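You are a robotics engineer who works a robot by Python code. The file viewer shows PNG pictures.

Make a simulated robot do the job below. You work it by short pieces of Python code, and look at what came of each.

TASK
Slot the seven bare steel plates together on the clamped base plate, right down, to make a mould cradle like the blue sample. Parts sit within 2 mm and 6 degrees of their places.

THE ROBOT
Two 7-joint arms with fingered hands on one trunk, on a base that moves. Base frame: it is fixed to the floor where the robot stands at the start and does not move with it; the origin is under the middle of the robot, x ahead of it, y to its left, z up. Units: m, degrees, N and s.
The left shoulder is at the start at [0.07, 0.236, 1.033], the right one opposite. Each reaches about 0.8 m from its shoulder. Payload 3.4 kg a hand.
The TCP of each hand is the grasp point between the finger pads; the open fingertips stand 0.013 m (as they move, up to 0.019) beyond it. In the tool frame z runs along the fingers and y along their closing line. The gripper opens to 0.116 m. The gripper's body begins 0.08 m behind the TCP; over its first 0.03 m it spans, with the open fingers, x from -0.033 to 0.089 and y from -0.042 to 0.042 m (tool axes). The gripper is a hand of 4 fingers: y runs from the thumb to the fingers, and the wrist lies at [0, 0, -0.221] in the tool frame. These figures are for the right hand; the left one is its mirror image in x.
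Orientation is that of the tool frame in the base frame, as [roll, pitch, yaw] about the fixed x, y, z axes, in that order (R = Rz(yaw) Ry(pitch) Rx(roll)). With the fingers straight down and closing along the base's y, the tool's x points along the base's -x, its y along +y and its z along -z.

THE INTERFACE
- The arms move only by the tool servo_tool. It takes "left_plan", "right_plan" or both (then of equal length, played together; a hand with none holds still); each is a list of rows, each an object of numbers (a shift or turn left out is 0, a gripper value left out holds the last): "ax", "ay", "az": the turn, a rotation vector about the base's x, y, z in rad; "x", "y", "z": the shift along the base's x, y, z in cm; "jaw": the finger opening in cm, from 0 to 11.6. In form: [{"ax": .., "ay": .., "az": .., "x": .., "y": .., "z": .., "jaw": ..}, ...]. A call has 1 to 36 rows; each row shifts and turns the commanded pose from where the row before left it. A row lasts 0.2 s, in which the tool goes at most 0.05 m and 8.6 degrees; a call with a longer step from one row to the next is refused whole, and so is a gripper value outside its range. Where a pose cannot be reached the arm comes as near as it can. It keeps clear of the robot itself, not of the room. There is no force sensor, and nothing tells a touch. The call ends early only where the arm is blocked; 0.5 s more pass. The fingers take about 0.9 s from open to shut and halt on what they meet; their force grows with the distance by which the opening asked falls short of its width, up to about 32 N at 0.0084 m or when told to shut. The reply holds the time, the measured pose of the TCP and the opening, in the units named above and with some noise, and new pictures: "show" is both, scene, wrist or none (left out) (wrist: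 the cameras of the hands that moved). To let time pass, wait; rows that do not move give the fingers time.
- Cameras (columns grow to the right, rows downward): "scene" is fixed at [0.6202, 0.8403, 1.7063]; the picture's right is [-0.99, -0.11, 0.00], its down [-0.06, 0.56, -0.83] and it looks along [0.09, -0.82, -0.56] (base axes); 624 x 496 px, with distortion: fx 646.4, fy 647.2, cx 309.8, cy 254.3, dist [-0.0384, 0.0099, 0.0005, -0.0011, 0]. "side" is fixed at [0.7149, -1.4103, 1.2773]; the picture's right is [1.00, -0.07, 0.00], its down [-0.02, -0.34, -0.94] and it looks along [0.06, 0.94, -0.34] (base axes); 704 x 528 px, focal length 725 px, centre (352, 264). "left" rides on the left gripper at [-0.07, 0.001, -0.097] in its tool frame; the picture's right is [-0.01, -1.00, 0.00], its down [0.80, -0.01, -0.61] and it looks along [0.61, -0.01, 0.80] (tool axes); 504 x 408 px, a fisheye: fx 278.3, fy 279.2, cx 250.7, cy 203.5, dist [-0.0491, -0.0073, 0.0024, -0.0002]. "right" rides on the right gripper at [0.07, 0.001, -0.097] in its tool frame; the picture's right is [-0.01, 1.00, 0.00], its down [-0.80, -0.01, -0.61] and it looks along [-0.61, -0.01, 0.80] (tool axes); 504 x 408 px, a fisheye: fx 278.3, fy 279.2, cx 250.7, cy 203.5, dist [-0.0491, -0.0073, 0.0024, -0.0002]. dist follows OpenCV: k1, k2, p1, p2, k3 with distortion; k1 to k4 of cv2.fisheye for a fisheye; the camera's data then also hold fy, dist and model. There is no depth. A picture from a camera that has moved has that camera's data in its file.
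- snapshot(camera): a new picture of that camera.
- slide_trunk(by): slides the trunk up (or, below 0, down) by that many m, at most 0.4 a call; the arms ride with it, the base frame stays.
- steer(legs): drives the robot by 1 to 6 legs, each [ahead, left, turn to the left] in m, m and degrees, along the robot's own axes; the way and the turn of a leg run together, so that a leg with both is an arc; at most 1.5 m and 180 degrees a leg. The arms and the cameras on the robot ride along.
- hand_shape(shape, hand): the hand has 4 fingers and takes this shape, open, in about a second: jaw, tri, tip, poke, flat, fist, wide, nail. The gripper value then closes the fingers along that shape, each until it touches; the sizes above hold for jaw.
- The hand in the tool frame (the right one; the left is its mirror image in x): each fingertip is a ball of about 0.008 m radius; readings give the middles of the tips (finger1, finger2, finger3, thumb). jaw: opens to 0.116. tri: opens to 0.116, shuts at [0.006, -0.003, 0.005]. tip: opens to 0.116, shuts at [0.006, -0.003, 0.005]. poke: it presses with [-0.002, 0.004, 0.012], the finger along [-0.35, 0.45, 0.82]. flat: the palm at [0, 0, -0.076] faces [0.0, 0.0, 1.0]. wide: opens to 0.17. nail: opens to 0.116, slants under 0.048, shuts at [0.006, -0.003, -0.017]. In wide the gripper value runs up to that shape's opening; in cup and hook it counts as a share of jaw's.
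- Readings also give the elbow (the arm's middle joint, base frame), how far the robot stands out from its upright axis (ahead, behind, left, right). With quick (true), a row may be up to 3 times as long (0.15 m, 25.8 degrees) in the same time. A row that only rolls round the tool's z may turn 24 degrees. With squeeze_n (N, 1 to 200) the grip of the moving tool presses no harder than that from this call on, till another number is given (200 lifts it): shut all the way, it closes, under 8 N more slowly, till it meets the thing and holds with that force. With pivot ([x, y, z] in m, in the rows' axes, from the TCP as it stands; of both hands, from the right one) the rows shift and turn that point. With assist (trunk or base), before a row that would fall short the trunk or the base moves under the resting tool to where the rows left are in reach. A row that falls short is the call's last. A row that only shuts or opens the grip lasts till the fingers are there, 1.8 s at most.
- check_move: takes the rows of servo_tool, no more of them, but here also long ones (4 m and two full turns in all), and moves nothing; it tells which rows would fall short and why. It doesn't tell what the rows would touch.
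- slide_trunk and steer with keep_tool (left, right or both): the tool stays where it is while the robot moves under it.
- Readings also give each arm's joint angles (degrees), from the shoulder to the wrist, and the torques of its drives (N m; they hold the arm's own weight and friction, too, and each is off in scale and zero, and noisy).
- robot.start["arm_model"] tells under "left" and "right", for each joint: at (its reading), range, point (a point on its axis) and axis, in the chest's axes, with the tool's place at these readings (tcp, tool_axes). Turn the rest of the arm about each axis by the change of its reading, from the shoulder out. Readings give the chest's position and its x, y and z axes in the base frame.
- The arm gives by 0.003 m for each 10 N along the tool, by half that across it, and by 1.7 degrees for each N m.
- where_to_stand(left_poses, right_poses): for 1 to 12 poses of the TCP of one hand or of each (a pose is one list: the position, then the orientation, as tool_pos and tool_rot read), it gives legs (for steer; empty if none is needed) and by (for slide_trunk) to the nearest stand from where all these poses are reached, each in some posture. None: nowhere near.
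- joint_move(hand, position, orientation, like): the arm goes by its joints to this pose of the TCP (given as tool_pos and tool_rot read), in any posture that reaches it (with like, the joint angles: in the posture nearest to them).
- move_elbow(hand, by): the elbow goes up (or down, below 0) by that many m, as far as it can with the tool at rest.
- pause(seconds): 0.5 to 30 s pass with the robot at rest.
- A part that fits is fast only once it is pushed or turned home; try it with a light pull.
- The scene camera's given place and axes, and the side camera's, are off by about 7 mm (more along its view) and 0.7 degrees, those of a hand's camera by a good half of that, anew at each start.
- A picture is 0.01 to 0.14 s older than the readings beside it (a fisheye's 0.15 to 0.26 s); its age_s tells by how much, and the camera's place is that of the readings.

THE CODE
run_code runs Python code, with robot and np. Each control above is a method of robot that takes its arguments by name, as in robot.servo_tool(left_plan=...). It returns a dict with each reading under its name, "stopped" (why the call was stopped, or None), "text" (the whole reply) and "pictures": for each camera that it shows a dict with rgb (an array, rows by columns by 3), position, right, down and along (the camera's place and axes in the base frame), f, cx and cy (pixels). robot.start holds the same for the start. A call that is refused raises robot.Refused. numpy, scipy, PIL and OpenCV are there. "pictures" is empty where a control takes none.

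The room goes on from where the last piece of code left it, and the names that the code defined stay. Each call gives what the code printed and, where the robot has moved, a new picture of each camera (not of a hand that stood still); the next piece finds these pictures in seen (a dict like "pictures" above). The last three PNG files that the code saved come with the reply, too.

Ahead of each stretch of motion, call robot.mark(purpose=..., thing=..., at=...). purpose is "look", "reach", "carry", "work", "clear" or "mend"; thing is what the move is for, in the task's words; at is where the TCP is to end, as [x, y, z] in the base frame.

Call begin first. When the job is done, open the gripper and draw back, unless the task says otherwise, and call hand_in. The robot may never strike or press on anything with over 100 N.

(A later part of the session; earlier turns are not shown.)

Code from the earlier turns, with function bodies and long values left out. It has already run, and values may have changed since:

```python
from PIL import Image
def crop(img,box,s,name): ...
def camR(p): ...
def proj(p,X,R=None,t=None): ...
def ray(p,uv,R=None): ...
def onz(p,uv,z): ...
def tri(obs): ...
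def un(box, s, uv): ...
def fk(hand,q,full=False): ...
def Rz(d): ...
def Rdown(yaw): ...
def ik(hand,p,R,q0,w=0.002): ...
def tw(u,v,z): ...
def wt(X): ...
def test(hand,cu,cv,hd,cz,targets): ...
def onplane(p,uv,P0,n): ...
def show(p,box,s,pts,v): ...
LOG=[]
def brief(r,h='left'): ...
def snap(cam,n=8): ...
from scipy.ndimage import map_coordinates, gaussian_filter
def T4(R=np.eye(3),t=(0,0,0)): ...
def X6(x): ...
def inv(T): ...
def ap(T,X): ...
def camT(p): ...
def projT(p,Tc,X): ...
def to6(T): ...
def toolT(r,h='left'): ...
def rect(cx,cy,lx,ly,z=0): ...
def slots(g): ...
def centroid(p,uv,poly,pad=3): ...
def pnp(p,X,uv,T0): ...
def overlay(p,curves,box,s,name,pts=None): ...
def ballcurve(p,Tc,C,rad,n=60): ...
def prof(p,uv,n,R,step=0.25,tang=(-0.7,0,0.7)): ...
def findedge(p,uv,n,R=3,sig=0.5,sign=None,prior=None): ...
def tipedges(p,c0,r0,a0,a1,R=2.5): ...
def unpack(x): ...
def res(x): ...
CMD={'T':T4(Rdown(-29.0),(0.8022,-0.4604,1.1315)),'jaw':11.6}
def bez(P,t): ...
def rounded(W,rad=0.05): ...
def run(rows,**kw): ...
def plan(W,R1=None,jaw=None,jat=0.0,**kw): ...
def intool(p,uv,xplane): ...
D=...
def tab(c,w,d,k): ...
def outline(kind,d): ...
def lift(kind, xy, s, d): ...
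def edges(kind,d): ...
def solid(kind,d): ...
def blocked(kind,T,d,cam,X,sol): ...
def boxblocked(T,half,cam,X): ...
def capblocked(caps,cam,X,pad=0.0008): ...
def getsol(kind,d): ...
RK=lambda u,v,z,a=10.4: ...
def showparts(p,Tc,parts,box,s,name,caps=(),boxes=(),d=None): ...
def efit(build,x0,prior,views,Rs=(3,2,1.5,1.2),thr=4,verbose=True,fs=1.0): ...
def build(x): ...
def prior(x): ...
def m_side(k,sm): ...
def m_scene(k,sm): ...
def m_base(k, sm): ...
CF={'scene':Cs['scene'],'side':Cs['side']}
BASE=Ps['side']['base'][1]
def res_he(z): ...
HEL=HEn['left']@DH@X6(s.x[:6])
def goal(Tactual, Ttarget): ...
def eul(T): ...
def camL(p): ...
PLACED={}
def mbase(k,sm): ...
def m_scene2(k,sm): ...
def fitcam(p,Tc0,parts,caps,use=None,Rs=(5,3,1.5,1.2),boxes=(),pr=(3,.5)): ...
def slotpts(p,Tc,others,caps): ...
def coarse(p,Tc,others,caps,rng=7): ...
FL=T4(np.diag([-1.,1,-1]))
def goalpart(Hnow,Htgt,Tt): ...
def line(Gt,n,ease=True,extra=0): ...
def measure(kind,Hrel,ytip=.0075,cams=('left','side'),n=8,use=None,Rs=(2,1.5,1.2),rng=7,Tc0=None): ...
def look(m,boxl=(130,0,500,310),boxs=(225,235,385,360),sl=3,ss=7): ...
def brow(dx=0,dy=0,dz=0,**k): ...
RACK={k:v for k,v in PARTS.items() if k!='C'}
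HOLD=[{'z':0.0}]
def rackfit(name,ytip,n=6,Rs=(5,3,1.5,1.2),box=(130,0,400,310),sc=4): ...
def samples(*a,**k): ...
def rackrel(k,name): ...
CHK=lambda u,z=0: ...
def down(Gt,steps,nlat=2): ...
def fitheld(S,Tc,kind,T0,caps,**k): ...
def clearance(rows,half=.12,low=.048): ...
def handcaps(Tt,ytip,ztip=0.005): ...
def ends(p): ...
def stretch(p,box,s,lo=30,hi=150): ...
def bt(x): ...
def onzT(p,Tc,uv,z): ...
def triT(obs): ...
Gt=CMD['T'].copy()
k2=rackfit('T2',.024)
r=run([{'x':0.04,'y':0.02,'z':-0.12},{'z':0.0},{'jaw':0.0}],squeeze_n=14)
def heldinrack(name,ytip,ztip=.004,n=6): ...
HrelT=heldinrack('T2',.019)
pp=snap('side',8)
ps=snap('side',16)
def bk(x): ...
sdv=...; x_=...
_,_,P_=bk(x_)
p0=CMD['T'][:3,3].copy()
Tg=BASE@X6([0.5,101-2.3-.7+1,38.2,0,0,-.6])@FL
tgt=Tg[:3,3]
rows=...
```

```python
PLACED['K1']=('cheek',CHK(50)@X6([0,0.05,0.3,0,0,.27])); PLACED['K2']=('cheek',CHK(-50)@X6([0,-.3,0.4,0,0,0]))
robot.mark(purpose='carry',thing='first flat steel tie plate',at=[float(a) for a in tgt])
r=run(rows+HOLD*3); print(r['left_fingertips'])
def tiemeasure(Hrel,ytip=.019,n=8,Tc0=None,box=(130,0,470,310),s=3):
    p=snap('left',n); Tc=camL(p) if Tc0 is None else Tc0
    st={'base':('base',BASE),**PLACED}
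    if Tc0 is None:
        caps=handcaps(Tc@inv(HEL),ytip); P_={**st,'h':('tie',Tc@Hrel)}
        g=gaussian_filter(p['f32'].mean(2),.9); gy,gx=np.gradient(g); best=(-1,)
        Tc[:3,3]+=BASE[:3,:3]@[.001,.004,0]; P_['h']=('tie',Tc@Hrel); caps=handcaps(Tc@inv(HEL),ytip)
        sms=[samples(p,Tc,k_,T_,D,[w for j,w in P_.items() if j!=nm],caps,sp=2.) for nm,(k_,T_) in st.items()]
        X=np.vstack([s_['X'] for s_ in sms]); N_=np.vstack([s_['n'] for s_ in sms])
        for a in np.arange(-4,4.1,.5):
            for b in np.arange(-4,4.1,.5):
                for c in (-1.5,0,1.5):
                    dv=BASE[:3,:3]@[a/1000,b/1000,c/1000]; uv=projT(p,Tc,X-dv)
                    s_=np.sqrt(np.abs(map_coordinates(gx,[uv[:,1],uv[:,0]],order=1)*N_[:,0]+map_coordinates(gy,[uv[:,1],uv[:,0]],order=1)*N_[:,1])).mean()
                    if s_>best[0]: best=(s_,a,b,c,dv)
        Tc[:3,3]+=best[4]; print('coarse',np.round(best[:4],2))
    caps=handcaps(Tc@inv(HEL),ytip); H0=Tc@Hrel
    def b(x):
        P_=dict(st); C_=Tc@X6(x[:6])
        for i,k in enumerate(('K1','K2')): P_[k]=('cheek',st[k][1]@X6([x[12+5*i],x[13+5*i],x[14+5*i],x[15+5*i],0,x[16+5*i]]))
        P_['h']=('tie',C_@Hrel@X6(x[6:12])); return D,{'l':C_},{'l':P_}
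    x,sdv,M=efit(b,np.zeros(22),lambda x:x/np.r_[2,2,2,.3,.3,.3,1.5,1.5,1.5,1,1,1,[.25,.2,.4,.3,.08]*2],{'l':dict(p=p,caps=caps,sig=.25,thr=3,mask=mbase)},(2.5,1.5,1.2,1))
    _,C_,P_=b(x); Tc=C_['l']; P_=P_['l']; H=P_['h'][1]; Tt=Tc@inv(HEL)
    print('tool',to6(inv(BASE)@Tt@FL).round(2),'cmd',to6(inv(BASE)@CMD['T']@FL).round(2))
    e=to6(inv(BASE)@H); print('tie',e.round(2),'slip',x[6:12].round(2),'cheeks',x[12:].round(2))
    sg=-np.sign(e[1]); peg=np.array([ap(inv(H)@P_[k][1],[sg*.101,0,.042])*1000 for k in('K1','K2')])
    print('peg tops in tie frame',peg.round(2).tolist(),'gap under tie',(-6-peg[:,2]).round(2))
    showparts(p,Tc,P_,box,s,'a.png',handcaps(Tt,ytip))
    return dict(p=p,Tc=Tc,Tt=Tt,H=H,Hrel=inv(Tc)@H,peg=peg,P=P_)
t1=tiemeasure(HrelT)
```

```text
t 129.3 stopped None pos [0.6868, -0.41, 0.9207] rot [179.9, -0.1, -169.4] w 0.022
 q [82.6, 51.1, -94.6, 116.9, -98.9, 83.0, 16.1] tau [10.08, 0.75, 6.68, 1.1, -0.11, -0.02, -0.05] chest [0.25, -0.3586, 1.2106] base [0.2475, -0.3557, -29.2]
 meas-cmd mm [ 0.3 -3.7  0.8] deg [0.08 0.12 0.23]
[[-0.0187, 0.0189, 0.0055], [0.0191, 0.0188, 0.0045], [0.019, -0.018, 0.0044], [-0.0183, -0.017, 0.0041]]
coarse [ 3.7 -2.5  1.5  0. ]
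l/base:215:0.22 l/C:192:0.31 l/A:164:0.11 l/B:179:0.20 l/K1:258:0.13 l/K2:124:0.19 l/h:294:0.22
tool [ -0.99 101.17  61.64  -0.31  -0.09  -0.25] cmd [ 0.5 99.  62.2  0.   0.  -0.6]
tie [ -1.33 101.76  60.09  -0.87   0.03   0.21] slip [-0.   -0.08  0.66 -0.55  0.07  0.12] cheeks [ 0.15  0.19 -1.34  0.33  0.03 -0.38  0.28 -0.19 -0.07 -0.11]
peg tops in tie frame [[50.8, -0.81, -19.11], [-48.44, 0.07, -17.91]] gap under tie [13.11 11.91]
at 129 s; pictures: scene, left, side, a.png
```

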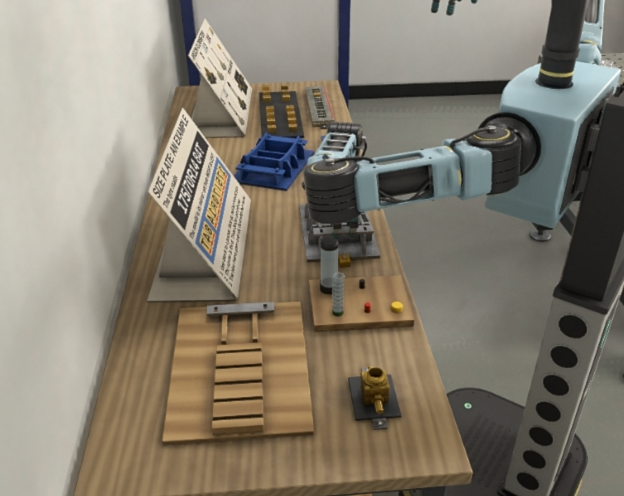

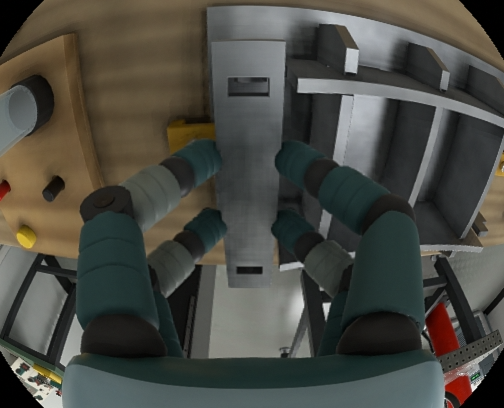

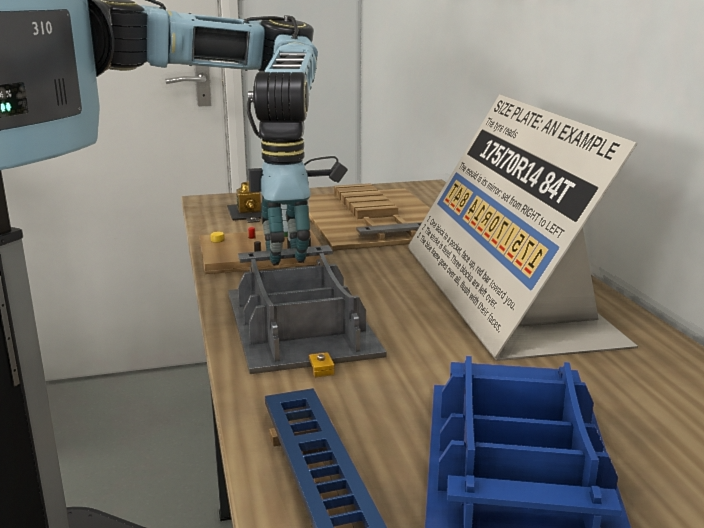

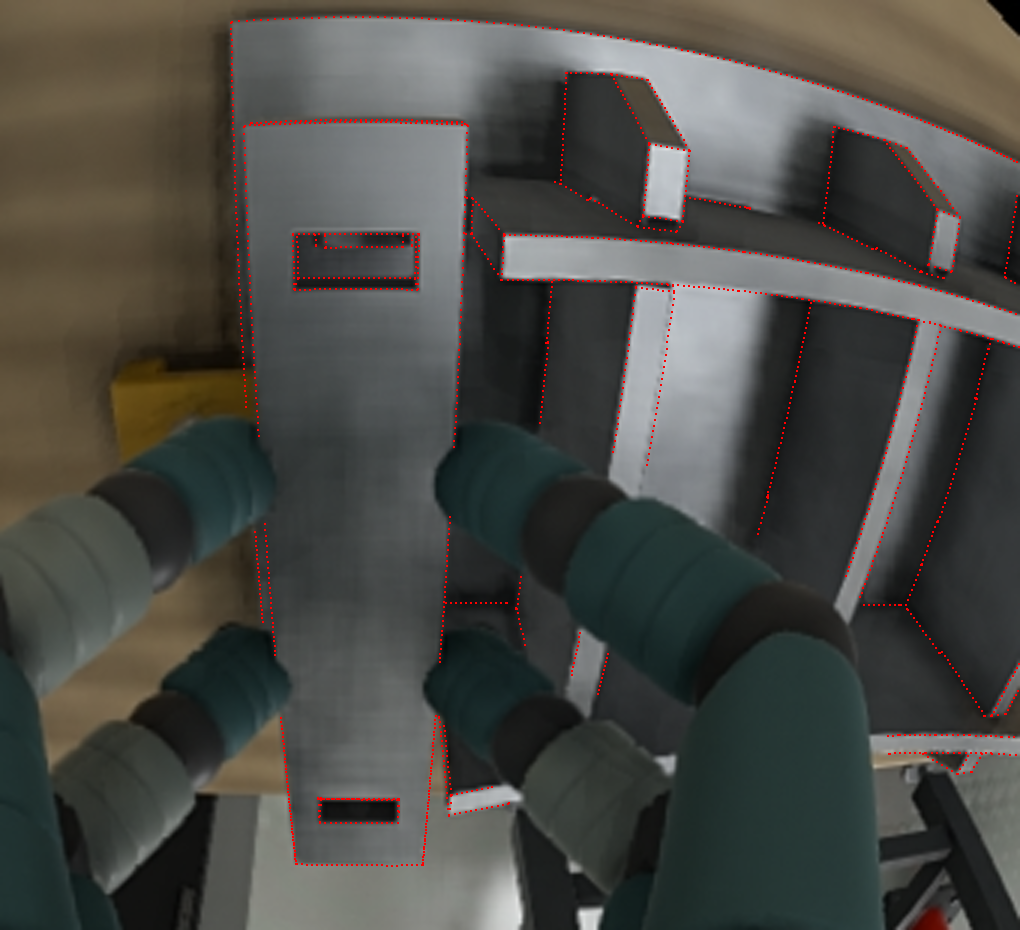

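```python
rows=[brow(dx=.45,dy=-.2,dz=-2.5,az=np.radians(-.15)),brow(dx=.45,dy=-.1,dz=-4,az=np.radians(-.15)),brow(dz=-3)]
r=run(rows+HOLD*3)
t2=tiemeasure(t1['Hrel'])
Image.fromarray(stretch(t2['p'],(205,55,325,115),9,10,190)).save('b.png')
```

```text
t 130.5 stopped None pos [0.6889, -0.41, 0.9116] rot [179.8, -0.1, -169.9] w 0.022
 q [81.6, 50.8, -95.1, 116.0, -99.8, 82.0, 15.2] tau [10.0, 0.06, 6.27, 1.0, -0.17, -0.02, 0.03] chest [0.2501, -0.3586, 1.2106] base [0.2475, -0.3557, -29.2]
 meas-cmd mm [ 1.5 -3.6  1.2] deg [0.18 0.13 0.03]
coarse [3.64 0.5  2.   0.  ]
l/base:222:0.23 l/C:189:0.28 l/A:139:0.10 l/B:186:0.13 l/K1:276:0.15 l/K2:131:0.16 l/h:300:0.22
tool [  1.46 101.41  52.45  -0.28  -0.05  -0.7 ] cmd [ 1.4 98.7 52.7  0.   0.  -0.9]
tie [  1.12 102.01  50.84  -0.73   0.09  -0.23] slip [ 0.    0.   -0.06  0.12  0.02  0.01] cheeks [ 0.06  0.19 -0.92  0.25  0.09 -0.24  0.37 -0.13 -0.14 -0.15]
peg tops in tie frame [[48.32, -0.76, -9.39], [-50.67, -0.87, -8.66]] gap under tie [3.39 2.66]
at 131 s; pictures: scene, left, side, a.png, b.png
```

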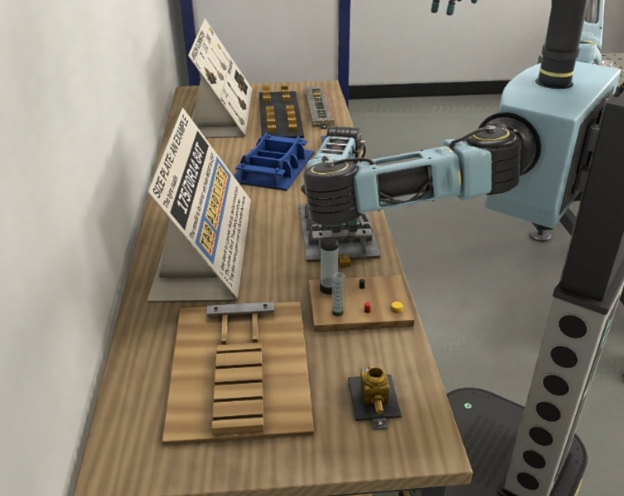

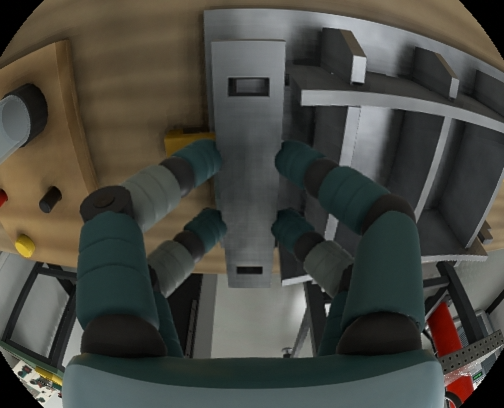

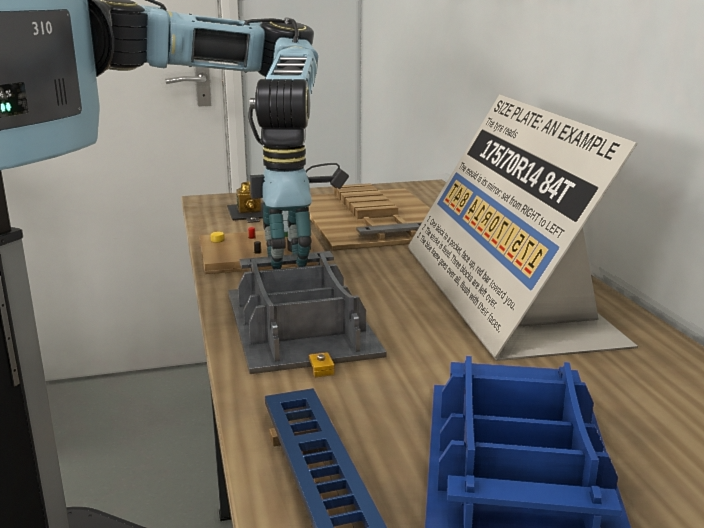

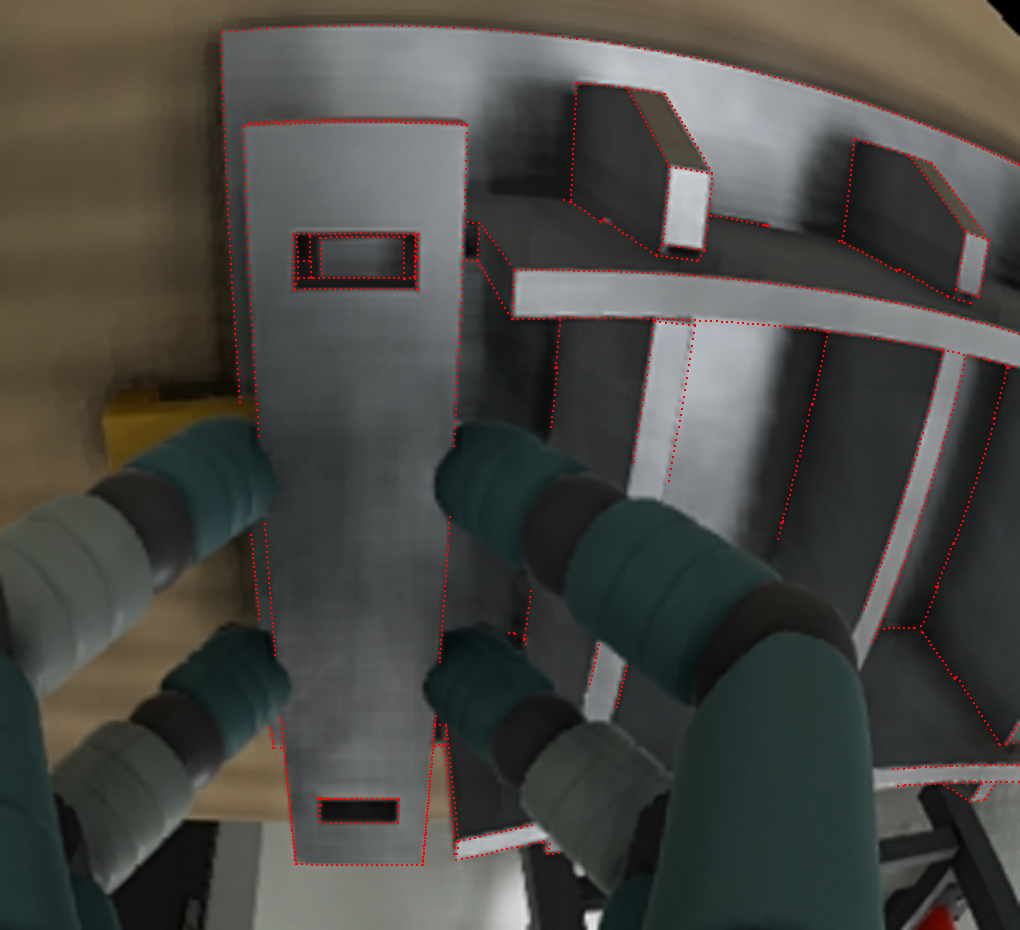

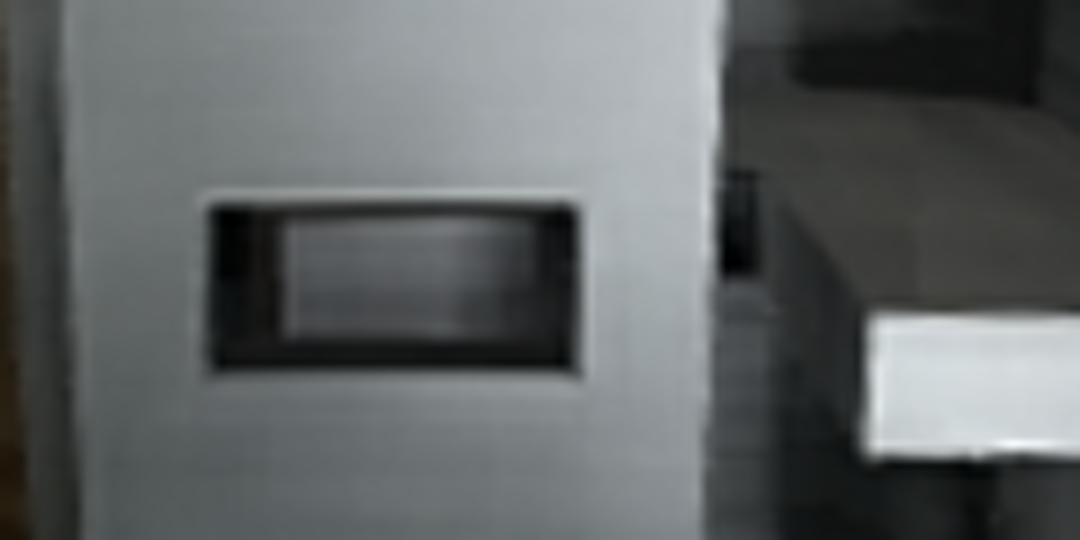

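```python
import inspect
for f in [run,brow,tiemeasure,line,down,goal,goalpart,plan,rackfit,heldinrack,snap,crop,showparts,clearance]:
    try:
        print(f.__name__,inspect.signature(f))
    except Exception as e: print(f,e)
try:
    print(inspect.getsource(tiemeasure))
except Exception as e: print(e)
print(HOLD)
print(to6(inv(BASE)@CMD@FL) if True else 0)
t3=tiemeasure(t2['Hrel'])
```

```text
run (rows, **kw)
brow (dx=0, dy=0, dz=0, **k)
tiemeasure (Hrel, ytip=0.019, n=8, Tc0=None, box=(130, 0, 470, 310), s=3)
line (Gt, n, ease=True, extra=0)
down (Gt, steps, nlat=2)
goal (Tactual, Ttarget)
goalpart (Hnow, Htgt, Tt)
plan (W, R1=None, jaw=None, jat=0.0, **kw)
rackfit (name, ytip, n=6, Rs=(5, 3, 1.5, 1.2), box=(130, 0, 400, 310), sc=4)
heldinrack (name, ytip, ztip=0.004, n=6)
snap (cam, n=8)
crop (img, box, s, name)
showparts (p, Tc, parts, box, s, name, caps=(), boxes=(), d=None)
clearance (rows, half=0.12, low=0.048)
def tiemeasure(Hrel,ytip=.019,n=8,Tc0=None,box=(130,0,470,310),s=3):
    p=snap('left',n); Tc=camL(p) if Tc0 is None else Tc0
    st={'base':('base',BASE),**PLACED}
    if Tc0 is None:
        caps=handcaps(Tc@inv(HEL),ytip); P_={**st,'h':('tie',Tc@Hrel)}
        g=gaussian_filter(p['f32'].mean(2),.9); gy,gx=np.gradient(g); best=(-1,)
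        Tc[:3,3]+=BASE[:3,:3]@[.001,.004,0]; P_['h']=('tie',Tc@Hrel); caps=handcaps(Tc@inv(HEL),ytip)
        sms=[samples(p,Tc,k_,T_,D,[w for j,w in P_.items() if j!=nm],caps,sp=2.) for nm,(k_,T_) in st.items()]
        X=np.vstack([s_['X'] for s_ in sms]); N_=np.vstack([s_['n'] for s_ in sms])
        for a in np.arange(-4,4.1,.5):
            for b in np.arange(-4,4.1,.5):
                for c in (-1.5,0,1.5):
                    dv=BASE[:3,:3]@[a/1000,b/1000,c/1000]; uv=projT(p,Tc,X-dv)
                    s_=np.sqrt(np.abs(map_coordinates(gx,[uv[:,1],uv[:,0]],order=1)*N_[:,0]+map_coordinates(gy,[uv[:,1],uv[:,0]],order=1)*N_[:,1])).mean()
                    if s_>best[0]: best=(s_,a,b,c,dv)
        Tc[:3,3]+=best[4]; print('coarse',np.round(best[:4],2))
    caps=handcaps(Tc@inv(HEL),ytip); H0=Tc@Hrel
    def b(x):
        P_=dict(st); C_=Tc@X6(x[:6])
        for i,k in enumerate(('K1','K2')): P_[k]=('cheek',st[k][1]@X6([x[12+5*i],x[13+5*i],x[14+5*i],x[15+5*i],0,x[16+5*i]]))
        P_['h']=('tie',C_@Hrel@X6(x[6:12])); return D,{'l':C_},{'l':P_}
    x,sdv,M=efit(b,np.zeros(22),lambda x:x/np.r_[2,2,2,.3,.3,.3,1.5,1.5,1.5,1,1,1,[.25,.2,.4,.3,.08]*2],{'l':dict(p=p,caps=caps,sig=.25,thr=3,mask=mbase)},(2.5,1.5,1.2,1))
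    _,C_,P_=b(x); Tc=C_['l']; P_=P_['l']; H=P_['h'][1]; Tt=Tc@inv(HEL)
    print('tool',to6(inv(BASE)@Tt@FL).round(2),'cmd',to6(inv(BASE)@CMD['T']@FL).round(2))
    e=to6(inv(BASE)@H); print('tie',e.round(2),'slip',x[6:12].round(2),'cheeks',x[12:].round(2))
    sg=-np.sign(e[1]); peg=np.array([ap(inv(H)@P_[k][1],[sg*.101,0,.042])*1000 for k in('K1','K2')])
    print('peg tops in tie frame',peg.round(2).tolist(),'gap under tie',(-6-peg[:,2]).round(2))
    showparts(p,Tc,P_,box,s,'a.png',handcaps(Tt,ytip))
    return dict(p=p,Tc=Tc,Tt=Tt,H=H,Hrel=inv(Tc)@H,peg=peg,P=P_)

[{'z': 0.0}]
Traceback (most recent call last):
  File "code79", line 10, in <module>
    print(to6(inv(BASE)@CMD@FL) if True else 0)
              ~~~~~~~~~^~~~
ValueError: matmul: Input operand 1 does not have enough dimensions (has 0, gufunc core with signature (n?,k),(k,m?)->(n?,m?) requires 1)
at 131 s; pictures: none, as the robot has not moved
```

```python
t3=tiemeasure(t2['Hrel'])
```

```text
coarse [3.61 0.5  2.   0.  ]
l/base:221:0.23 l/C:189:0.28 l/A:146:0.11 l/B:186:0.14 l/K1:276:0.15 l/K2:132:0.17 l/h:300:0.22
tool [  1.46 101.41  52.46  -0.27  -0.05  -0.7 ] cmd [ 1.4 98.7 52.7  0.   0.  -0.9]
tie [  1.12 102.01  50.85  -0.7    0.09  -0.23] slip [ 0.   -0.    0.01  0.02 -0.01  0.  ] cheeks [ 0.07  0.19 -0.94  0.26  0.09 -0.23  0.36 -0.15 -0.13 -0.14]
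peg tops in tie frame [[48.3, -0.77, -9.44], [-50.7, -0.87, -8.69]] gap under tie [3.44 2.69]
at 131 s; pictures: a.png
```

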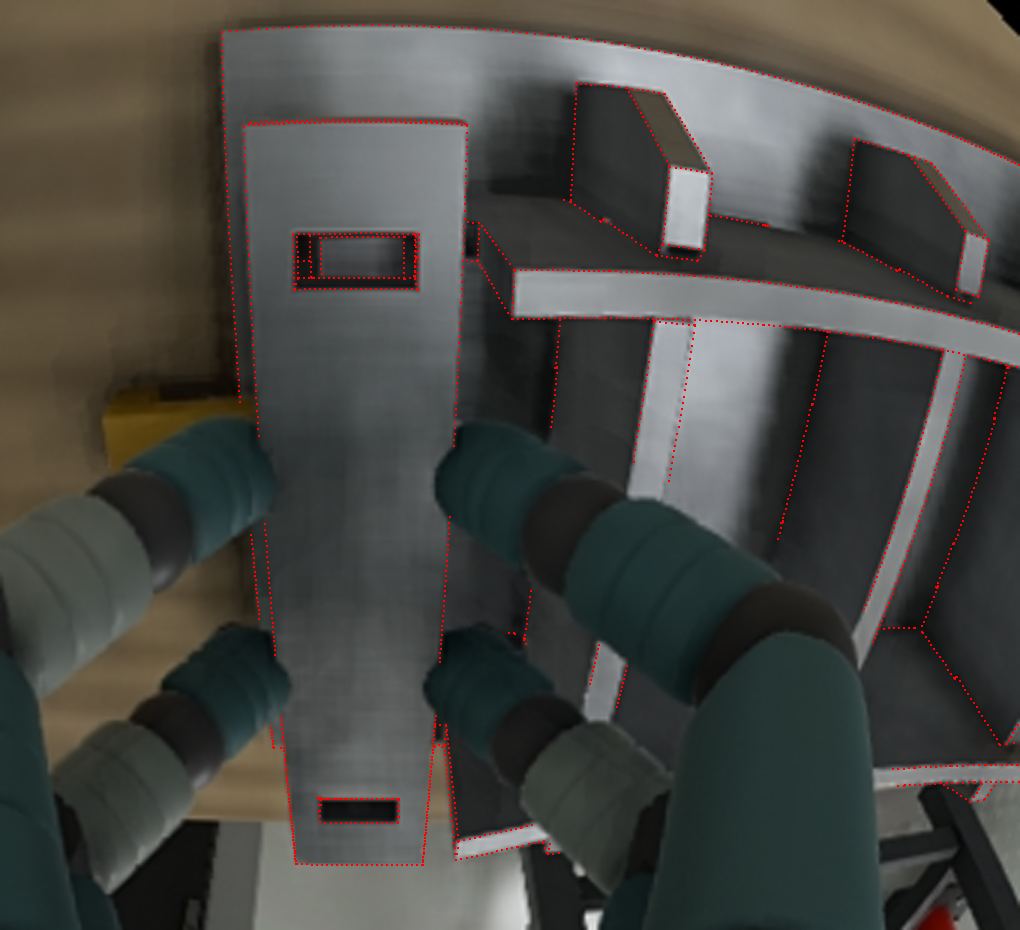

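```python
robot.mark(purpose='work',thing='first flat steel tie plate',at=[float(v) for v in ap(BASE,[0.0003,.1006,.044])])
r=run([brow(-.6,-.5,-1.0)]+HOLD*3)
t4=tiemeasure(t3['Hrel'])
```

```text
t 131.6 stopped None pos [0.6865, -0.4107, 0.9104] rot [179.9, -0.1, -169.9] w 0.022
 q [81.5, 50.6, -95.2, 116.1, -100.0, 81.9, 15.4] tau [10.55, 0.36, 6.6, 1.17, -0.16, -0.01, -0.03] chest [0.2501, -0.3585, 1.2106] base [0.2475, -0.3557, -29.2]
 meas-cmd mm [-0.4 -3.7  1. ] deg [0.08 0.12 0.03]
coarse [ 3.64 -0.5   1.   -1.5 ]
l/base:210:0.21 l/C:193:0.36 l/A:136:0.12 l/B:184:0.13 l/K1:281:0.17 l/K2:133:0.19 l/h:317:0.20
tool [  0.2  100.55  51.07  -0.3   -0.05  -0.75] cmd [ 0.8 98.2 51.7  0.   0.  -0.9]
tie [ -0.13 101.15  49.49  -0.79   0.07  -0.28] slip [ 0.    0.    0.02 -0.07 -0.02 -0.  ] cheeks [ 0.08  0.22 -1.37  0.39  0.03 -0.14  0.3  -0.27 -0.1  -0.18]
peg tops in tie frame [[49.59, 0.12, -8.5], [-49.46, -0.15, -7.42]] gap under tie [2.5  1.42]
at 132 s; pictures: scene, side, a.png
```

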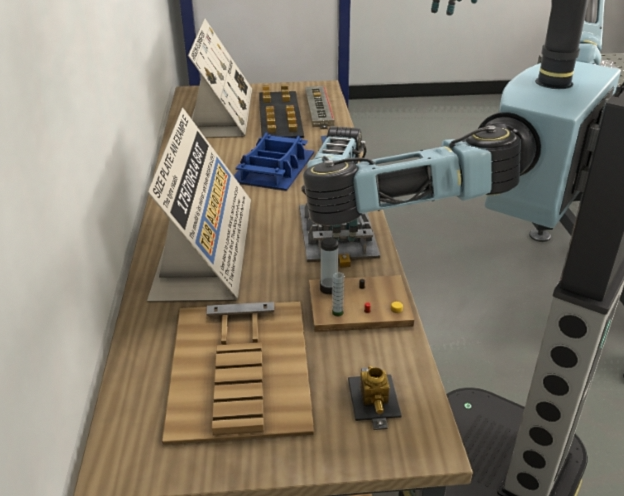

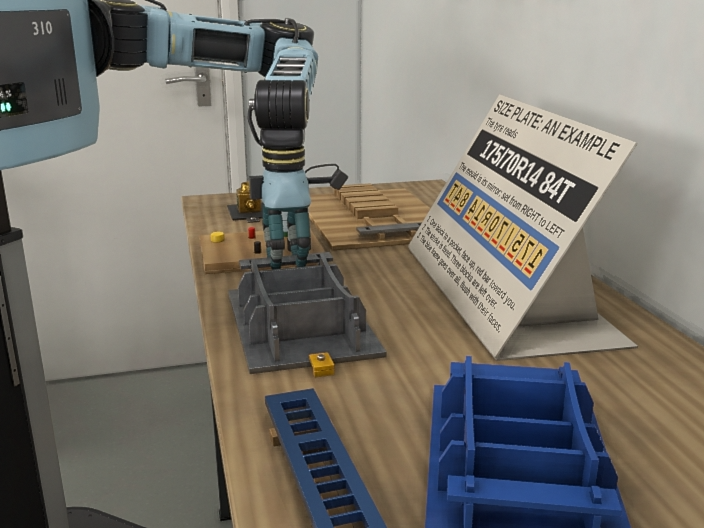

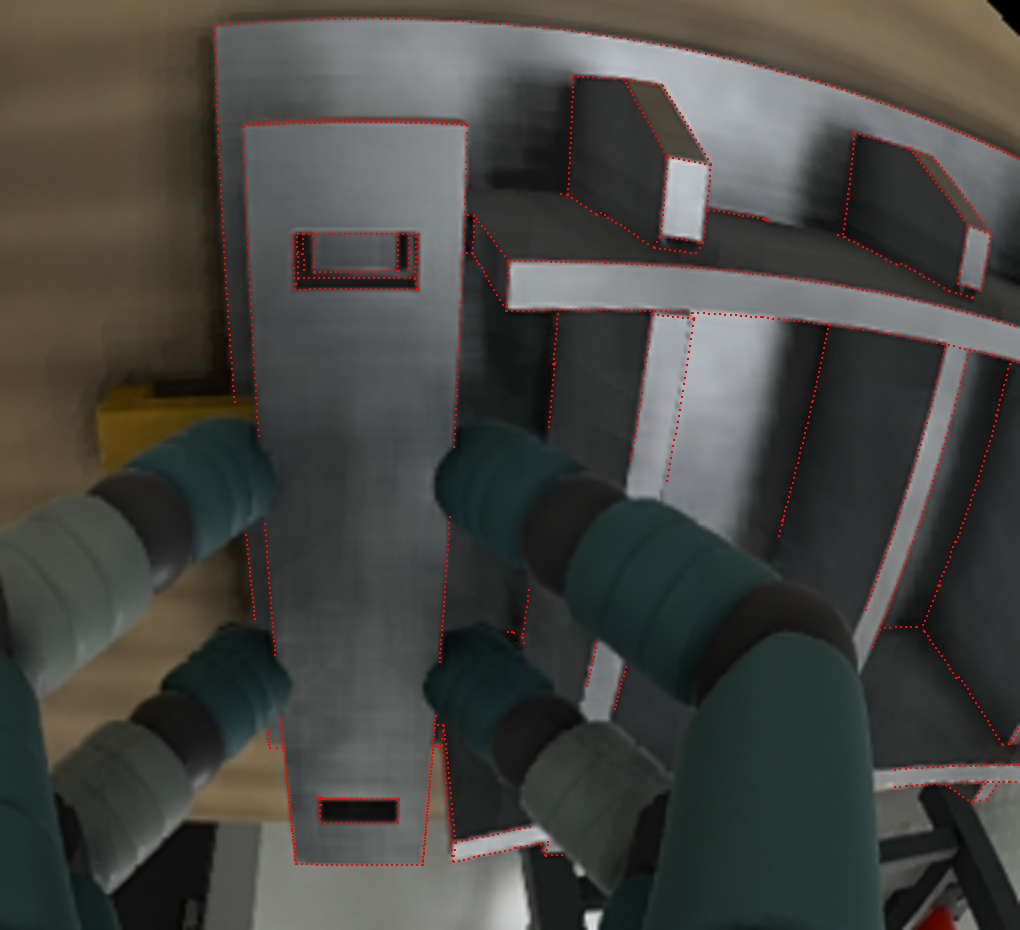

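```python
r=run([brow(0,0,-1.5),brow(0,0,-1.8),brow(0,0,-1.7)]+HOLD*3)
t5=tiemeasure(t4['Hrel'])
```

```text
t 132.9 stopped None pos [0.6863, -0.4104, 0.9042] rot [179.9, -0.1, -169.9] w 0.0221
 q [81.0, 50.5, -95.5, 115.8, -100.6, 81.4, 15.4] tau [10.6, 0.9, 6.38, 1.99, -0.14, -0.01, -0.02] chest [0.2501, -0.3586, 1.2106] base [0.2475, -0.3557, -29.2]
 meas-cmd mm [-0.6 -3.4 -0.2] deg [0.08 0.12 0.03]
coarse [ 3.62  1.    0.5  -1.5 ]
l/base:215:0.27 l/C:202:0.37 l/A:126:0.11 l/B:196:0.11 l/K1:305:0.17 l/K2:151:0.19 l/h:277:0.18
tool [  0.16 100.43  45.99  -0.28  -0.02  -0.71] cmd [ 0.8 98.2 46.7  0.   0.  -0.9]
tie [ -0.09 100.99  44.42  -0.6    0.05  -0.3 ] slip [ 0.09 -0.04  0.01  0.17 -0.05 -0.06] cheeks [ 0.19  0.14 -1.11  0.16  0.15 -0.38  0.26 -0.26 -0.18 -0.07]
peg tops in tie frame [[49.43, 0.11, -3.2], [-49.7, 0.16, -2.32]] gap under tie [-2.8  -3.68]
at 133 s; pictures: scene, left, side, a.png
```

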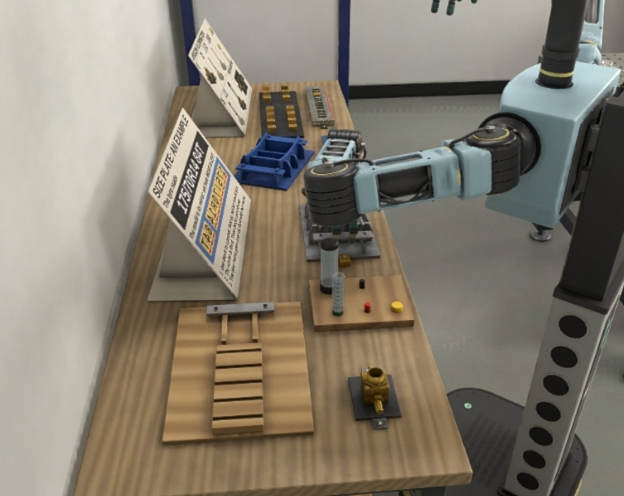

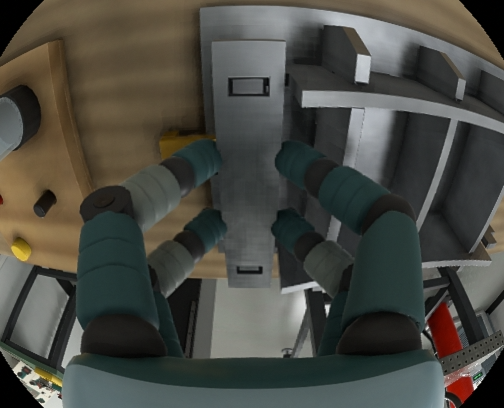

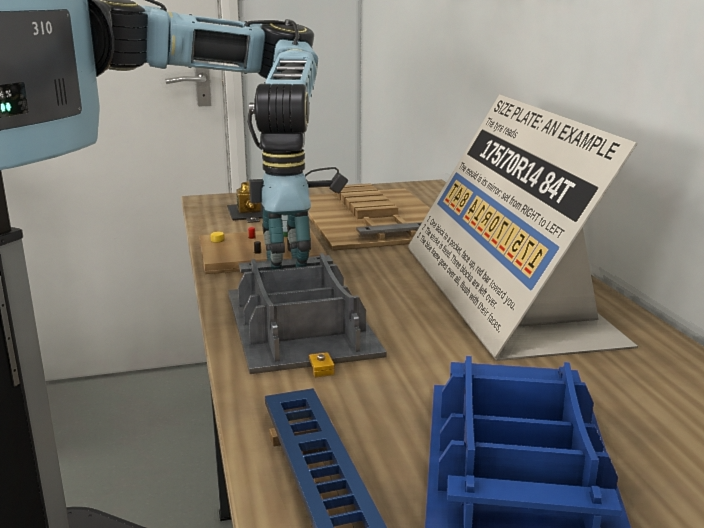

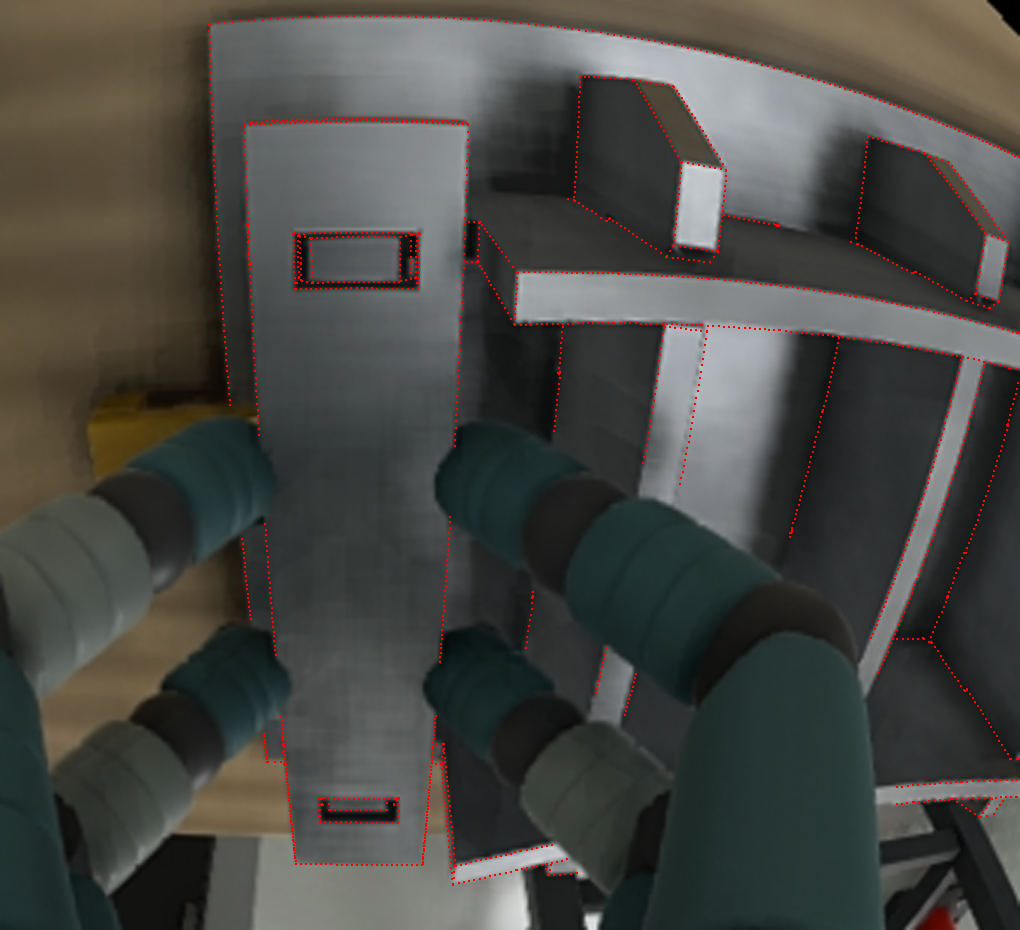

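```python
print(D)
for yt in (.019,.0225):
    caps=handcaps(t5['Tt'],yt)
    for c in caps:
        a,b=ap(inv(BASE),c[0])*1000,ap(inv(BASE),c[1])*1000
        if a[1]<100 and b[1]<100: print(yt,a.round(1),b.round(1),c[2]*1000)
print({k:v for k,v in LOG[-1][1].items() if 'finger' in k or 'tip' in k})
print(LOG[-1][1]['text'])
```

```text
{'t': 6.0, 'rl': 76.0, 'rc': 66.0, 'rH': 50.0, 'rHm': 40.0, 'rdrop': 20.0, 'nz': 22.0, 'nw': 6.7, 'ch': 2.0, 'cp': 50.0, 'rp': 60.0, 'rt': 26.0, 'ct': 30.0, 'tabr': 14.0, 'tabm': 30.0, 'tabc': 16.0, 'tabd': 5.5, 'tch': 1.5, 'cl': 116.0, 'cs': 84.0, 'cH': 60.0, 'cM': 50.0, 'seat': 30.0, 'tp': 101.0, 'tw': 14.0, 'tH': 42.0, 'tc2': 1.5, 'cz': 22.0, 'tl': 67.8, 'tiw': 13.0, 'hw': 7.2, 'hl': 15.1, 'W': 170.0, 'L': 250.0, 'sw': 6.6, 'slr': 14.6, 'slm': 30.6, 'slc': 16.6}
0.019 [18.9 81.2 41.1] [18.8 71.1 57.2] 8.200000000000001
0.019 [18.8 71.1 57.2] [18.6 55.9 81.3] 9.799999999999999
0.019 [18.6 55.9 81.3] [ 18.8  72.6 123.1] 11.799999999999999
0.019 [-19.1  81.6  41.1] [-19.2  71.5  57.2] 8.200000000000001
0.019 [-19.2  71.5  57.2] [-19.4  56.4  81.3] 9.799999999999999
0.019 [-19.4  56.4  81.3] [-19.2  73.  123.1] 11.799999999999999
0.0225 [18.9 77.7 41.1] [18.8 68.1 57.6] 8.200000000000001
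0.0225 [18.8 68.1 57.6] [18.6 53.9 82.2] 9.799999999999999
0.0225 [18.6 53.9 82.2] [ 18.8  72.6 123.1] 11.799999999999999
0.0225 [-19.1  78.1  41.1] [-19.2  68.6  57.5] 8.200000000000001
0.0225 [-19.2  68.6  57.5] [-19.4  54.3  82.2] 9.799999999999999
0.0225 [-19.4  54.3  82.2] [-19.2  73.  123.1] 11.799999999999999
{'left_fingertips': [[-0.0187, 0.0189, 0.0055], [0.0192, 0.0169, 0.0042], [0.019, -0.018, 0.0044], [-0.0183, -0.017, 0.0041]], 'right_fingertips': [[0.0187, 0.0653, 0.0049], [-0.019, 0.0662, 0.0048], [-0.0192, -0.0659, 0.0048], [0.0189, -0.0663, 0.0045]]}
time_s: 132.9
left_tool_pos: [0.6863, -0.4104, 0.9042]
left_tool_rot: [179.9, -0.1, -169.9]
left_gripper_width: 0.0221
left_shape: jaw
left_fingertips: [[-0.0187, 0.0189, 0.0055], [0.0192, 0.0169, 0.0042], [0.019, -0.018, 0.0044], [-0.0183, -0.017, 0.0041]]
left_joint angles: [81.0, 50.5, -95.5, 115.8, -100.6, 81.4, 15.4]
left_joint torques: [10.6, 0.9, 6.38, 1.99, -0.14, -0.01, -0.02]
left_elbow: [0.6872, -0.1122, 1.1773]
right_tool_pos: [0.4586, -0.7094, 1.3491]
right_tool_rot: [179.9, 0.0, 151.0]
right_gripper_width: 0.116
right_shape: jaw
right_fingertips: [[0.0187, 0.0653, 0.0049], [-0.019, 0.0662, 0.0048], [-0.0192, -0.0659, 0.0048], [0.0189, -0.0663, 0.0045]]
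right_joint angles: [-9.7, 146.3, 48.7, 87.0, -31.2, 109.9, 129.3]
right_joint torques: [3.88, 1.78, 2.39, -3.07, -0.1, 0.04, -0.06]
right_elbow: [0.1797, -0.7422, 1.4452]
left joints allow a turn about the tool's z of: [180.0, -160.0]
trunk travel left (down, up): [-0.716, 0.224]
robot x, y, heading: [0.2475, -0.3557, -29.2]
stands out: [0.491, 0.263, 0.493, 0.448]
chest position: [0.2501, -0.3586, 1.2106]
chest axes: [[0.8749, -0.4843, -0.0023], [0.4843, 0.8749, -0.0001], [0.0021, -0.001, 1.0]]
at 133 s; pictures: none, as the robot has not moved
```

```python
r=run([brow(0,0,-2.0),{'z':0.0},{'jaw':2.9}]+HOLD*3)
p=snap('left',8)
Tc=t5['Tc'].copy(); Tc[:3,3]+=BASE[:3,:3]@[0,0,-.002]
def tiefit(p,Tc,H0,ytip,box=(130,0,470,310),s=3):
    st={'base':('base',BASE),**PLACED}; caps=handcaps(Tc@inv(HEL),ytip)
    def b(x):
        P_=dict(st); C_=Tc@X6(x[:6])
        for i,k in enumerate(('K1','K2')): P_[k]=('cheek',st[k][1]@X6([x[12+5*i],x[13+5*i],x[14+5*i],x[15+5*i],0,x[16+5*i]]))
        P_['h']=('tie',H0@X6(x[6:12])); return D,{'l':C_},{'l':P_}
    x,sdv,M=efit(b,np.zeros(22),lambda x:x/np.r_[2,2,2,.3,.3,.3,1.,1.,3,2,2,1,[.25,.2,.4,.3,.08]*2],{'l':dict(p=p,caps=caps,sig=.25,thr=3,mask=mbase)},(4,2.5,1.5,1.2,1))
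    _,C_,P_=b(x); Tc=C_['l']; P_=P_['l']; H=P_['h'][1]; Tt=Tc@inv(HEL)
    print('tool',to6(inv(BASE)@Tt@FL).round(2),'tie',to6(inv(BASE)@H).round(2),'cheeks',x[12:].round(2))
    showparts(p,Tc,P_,box,s,'a.png',handcaps(Tt,ytip)); return dict(p=p,Tc=Tc,Tt=Tt,H=H,P=P_)
t6=tiefit(p,Tc,BASE@X6([0,101,36,0,0,-.3]),.0225)
```

```text
t 134.6 stopped None pos [0.6856, -0.4103, 0.9032] rot [179.9, -0.1, -169.9] w 0.0292
 q [80.7, 50.5, -95.7, 115.7, -100.9, 81.2, 15.4] tau [10.16, 0.32, 5.88, 1.2, -0.12, -0.03, -0.02] chest [0.2499, -0.3585, 1.2106] base [0.2475, -0.3557, -29.2]
 meas-cmd mm [-1.3 -3.3  0.8] deg [0.08 0.12 0.03]
l/base:226:0.25 l/C:195:0.40 l/A:129:0.18 l/B:190:0.11 l/K1:322:0.18 l/K2:191:0.24 l/h:280:0.21
tool [ -0.1  100.84  43.79  -0.27  -0.06  -0.71] tie [ -0.44 101.38  35.33  -0.81   0.92  -0.31] cheeks [ 0.23  0.25 -1.33  0.38  0.1  -0.3   0.41 -0.26 -0.03 -0.09]
at 135 s; pictures: scene, left, side, a.png
```

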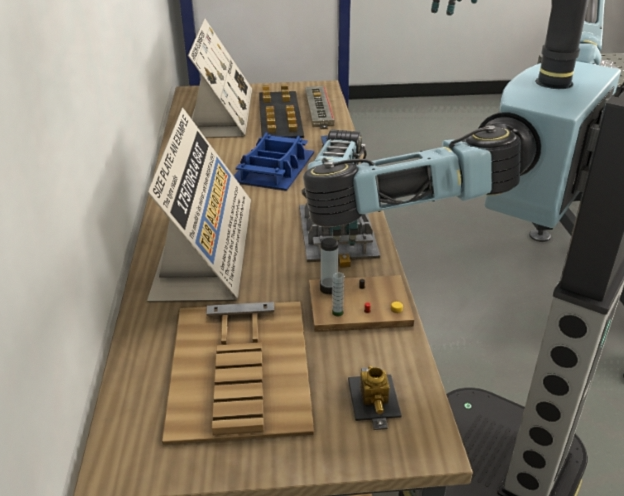

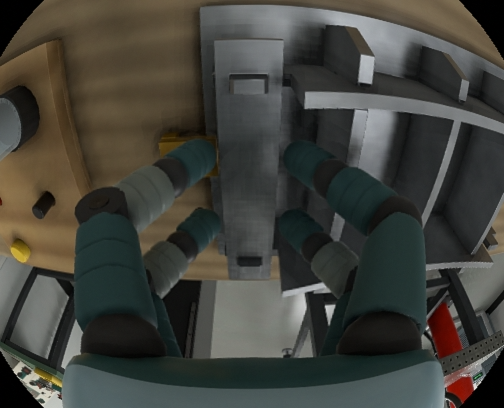

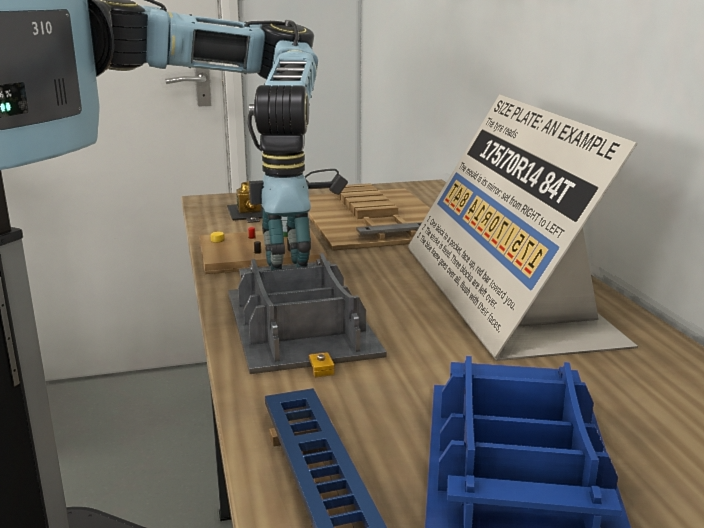

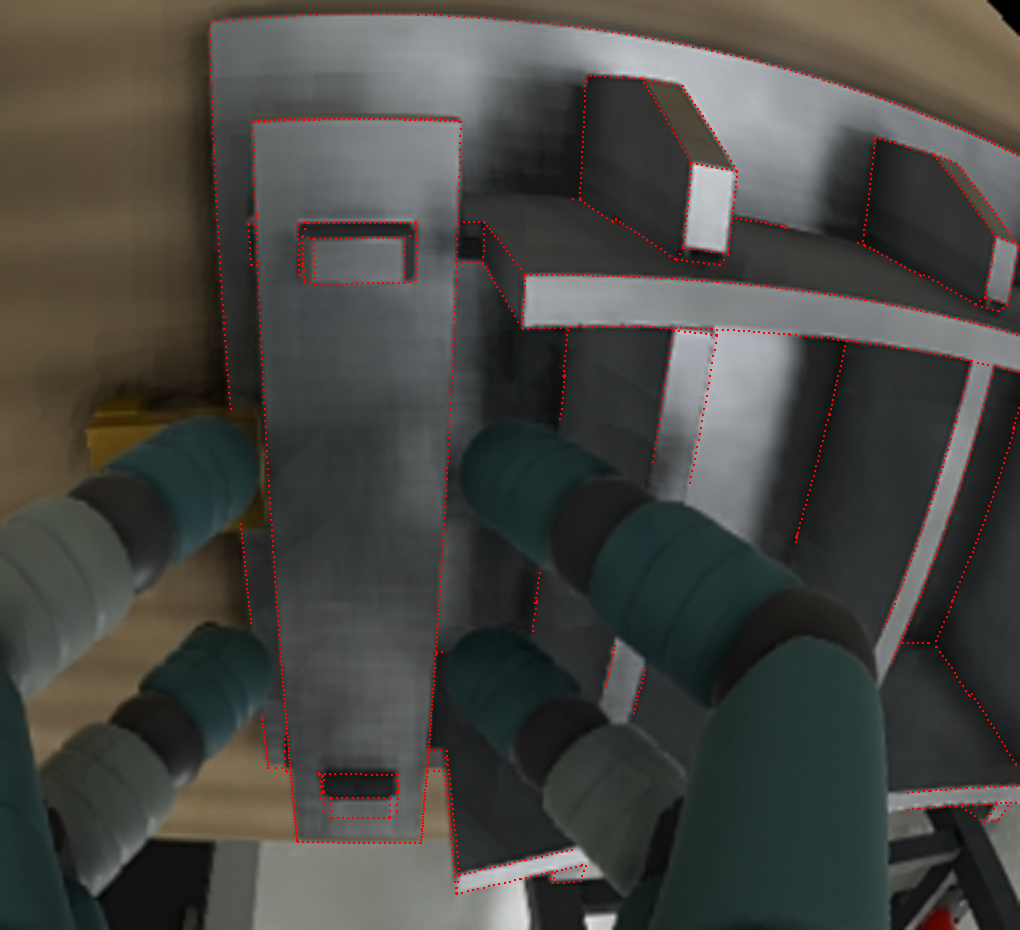

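```python
PLACED['TF']=('tie',BASE@X6([-.1,101.2,36,0,0,-.3]))
print(RACK.keys(), to6(RACK['T1'][1]).round(2))
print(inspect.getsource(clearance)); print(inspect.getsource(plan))
ps=snap('side',6); pc=snap('scene',6)
print(type(CF),list(CF.keys()) if isinstance(CF,dict) else CF)
crop(ps['rgb'],(300,170,460,290),6,'b.png'); crop(pc['rgb'],(140,250,340,370),5,'c.png')
p0=CMD['T'][:3,3].copy(); pT=ap(RACK['T1'][1],[0,0,.002]); off=np.array([.0018,.0015,0])
rows=plan([p0+[0,0,.115],(0.775,-0.28,1.045),pT+off+[0,0,.15],pT+off+[0,0,.022]],Rdown(10.5),jaw=3.5,jat=.4,v0=.007,v1=.004,acc=.010,rad=[.06,.1,.07],rot=(.15,.8))
print(len(rows)); print(clearance(rows))
P=p0.copy()
for w in rows:
    P=P+np.array([w.get(k,0) for k in 'xyz'])/100; print(P.round(4),w.get('jaw'))
print(robot.check_move(left_plan=rows)['text'][:600])
```

```text
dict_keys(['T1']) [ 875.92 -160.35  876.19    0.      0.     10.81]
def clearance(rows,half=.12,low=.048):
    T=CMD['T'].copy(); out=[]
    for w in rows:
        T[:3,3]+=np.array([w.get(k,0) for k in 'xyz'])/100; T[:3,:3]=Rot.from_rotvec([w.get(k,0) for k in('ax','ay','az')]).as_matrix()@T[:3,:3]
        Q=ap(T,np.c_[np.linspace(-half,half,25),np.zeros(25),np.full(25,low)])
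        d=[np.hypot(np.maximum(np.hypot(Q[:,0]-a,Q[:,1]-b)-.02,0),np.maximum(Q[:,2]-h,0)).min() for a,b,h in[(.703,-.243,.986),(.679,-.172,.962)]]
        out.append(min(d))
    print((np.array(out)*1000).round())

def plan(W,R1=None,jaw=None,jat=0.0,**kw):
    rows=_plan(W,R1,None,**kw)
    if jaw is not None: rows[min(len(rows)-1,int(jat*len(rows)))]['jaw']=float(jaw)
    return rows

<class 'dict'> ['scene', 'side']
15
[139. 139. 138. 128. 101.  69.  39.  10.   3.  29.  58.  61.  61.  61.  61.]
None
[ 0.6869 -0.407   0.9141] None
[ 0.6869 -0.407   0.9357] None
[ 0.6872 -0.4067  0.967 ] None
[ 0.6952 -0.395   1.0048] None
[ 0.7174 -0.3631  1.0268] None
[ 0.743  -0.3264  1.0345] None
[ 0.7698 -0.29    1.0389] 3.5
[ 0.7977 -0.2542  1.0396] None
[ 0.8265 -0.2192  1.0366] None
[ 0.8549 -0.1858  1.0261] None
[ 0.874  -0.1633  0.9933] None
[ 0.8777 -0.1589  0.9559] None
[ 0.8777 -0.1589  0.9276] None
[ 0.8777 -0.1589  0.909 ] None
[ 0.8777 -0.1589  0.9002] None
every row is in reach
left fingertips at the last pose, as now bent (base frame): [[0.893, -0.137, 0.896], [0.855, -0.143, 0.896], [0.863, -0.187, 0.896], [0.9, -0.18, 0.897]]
at 135 s; pictures: scene, side, b.png, c.png
```

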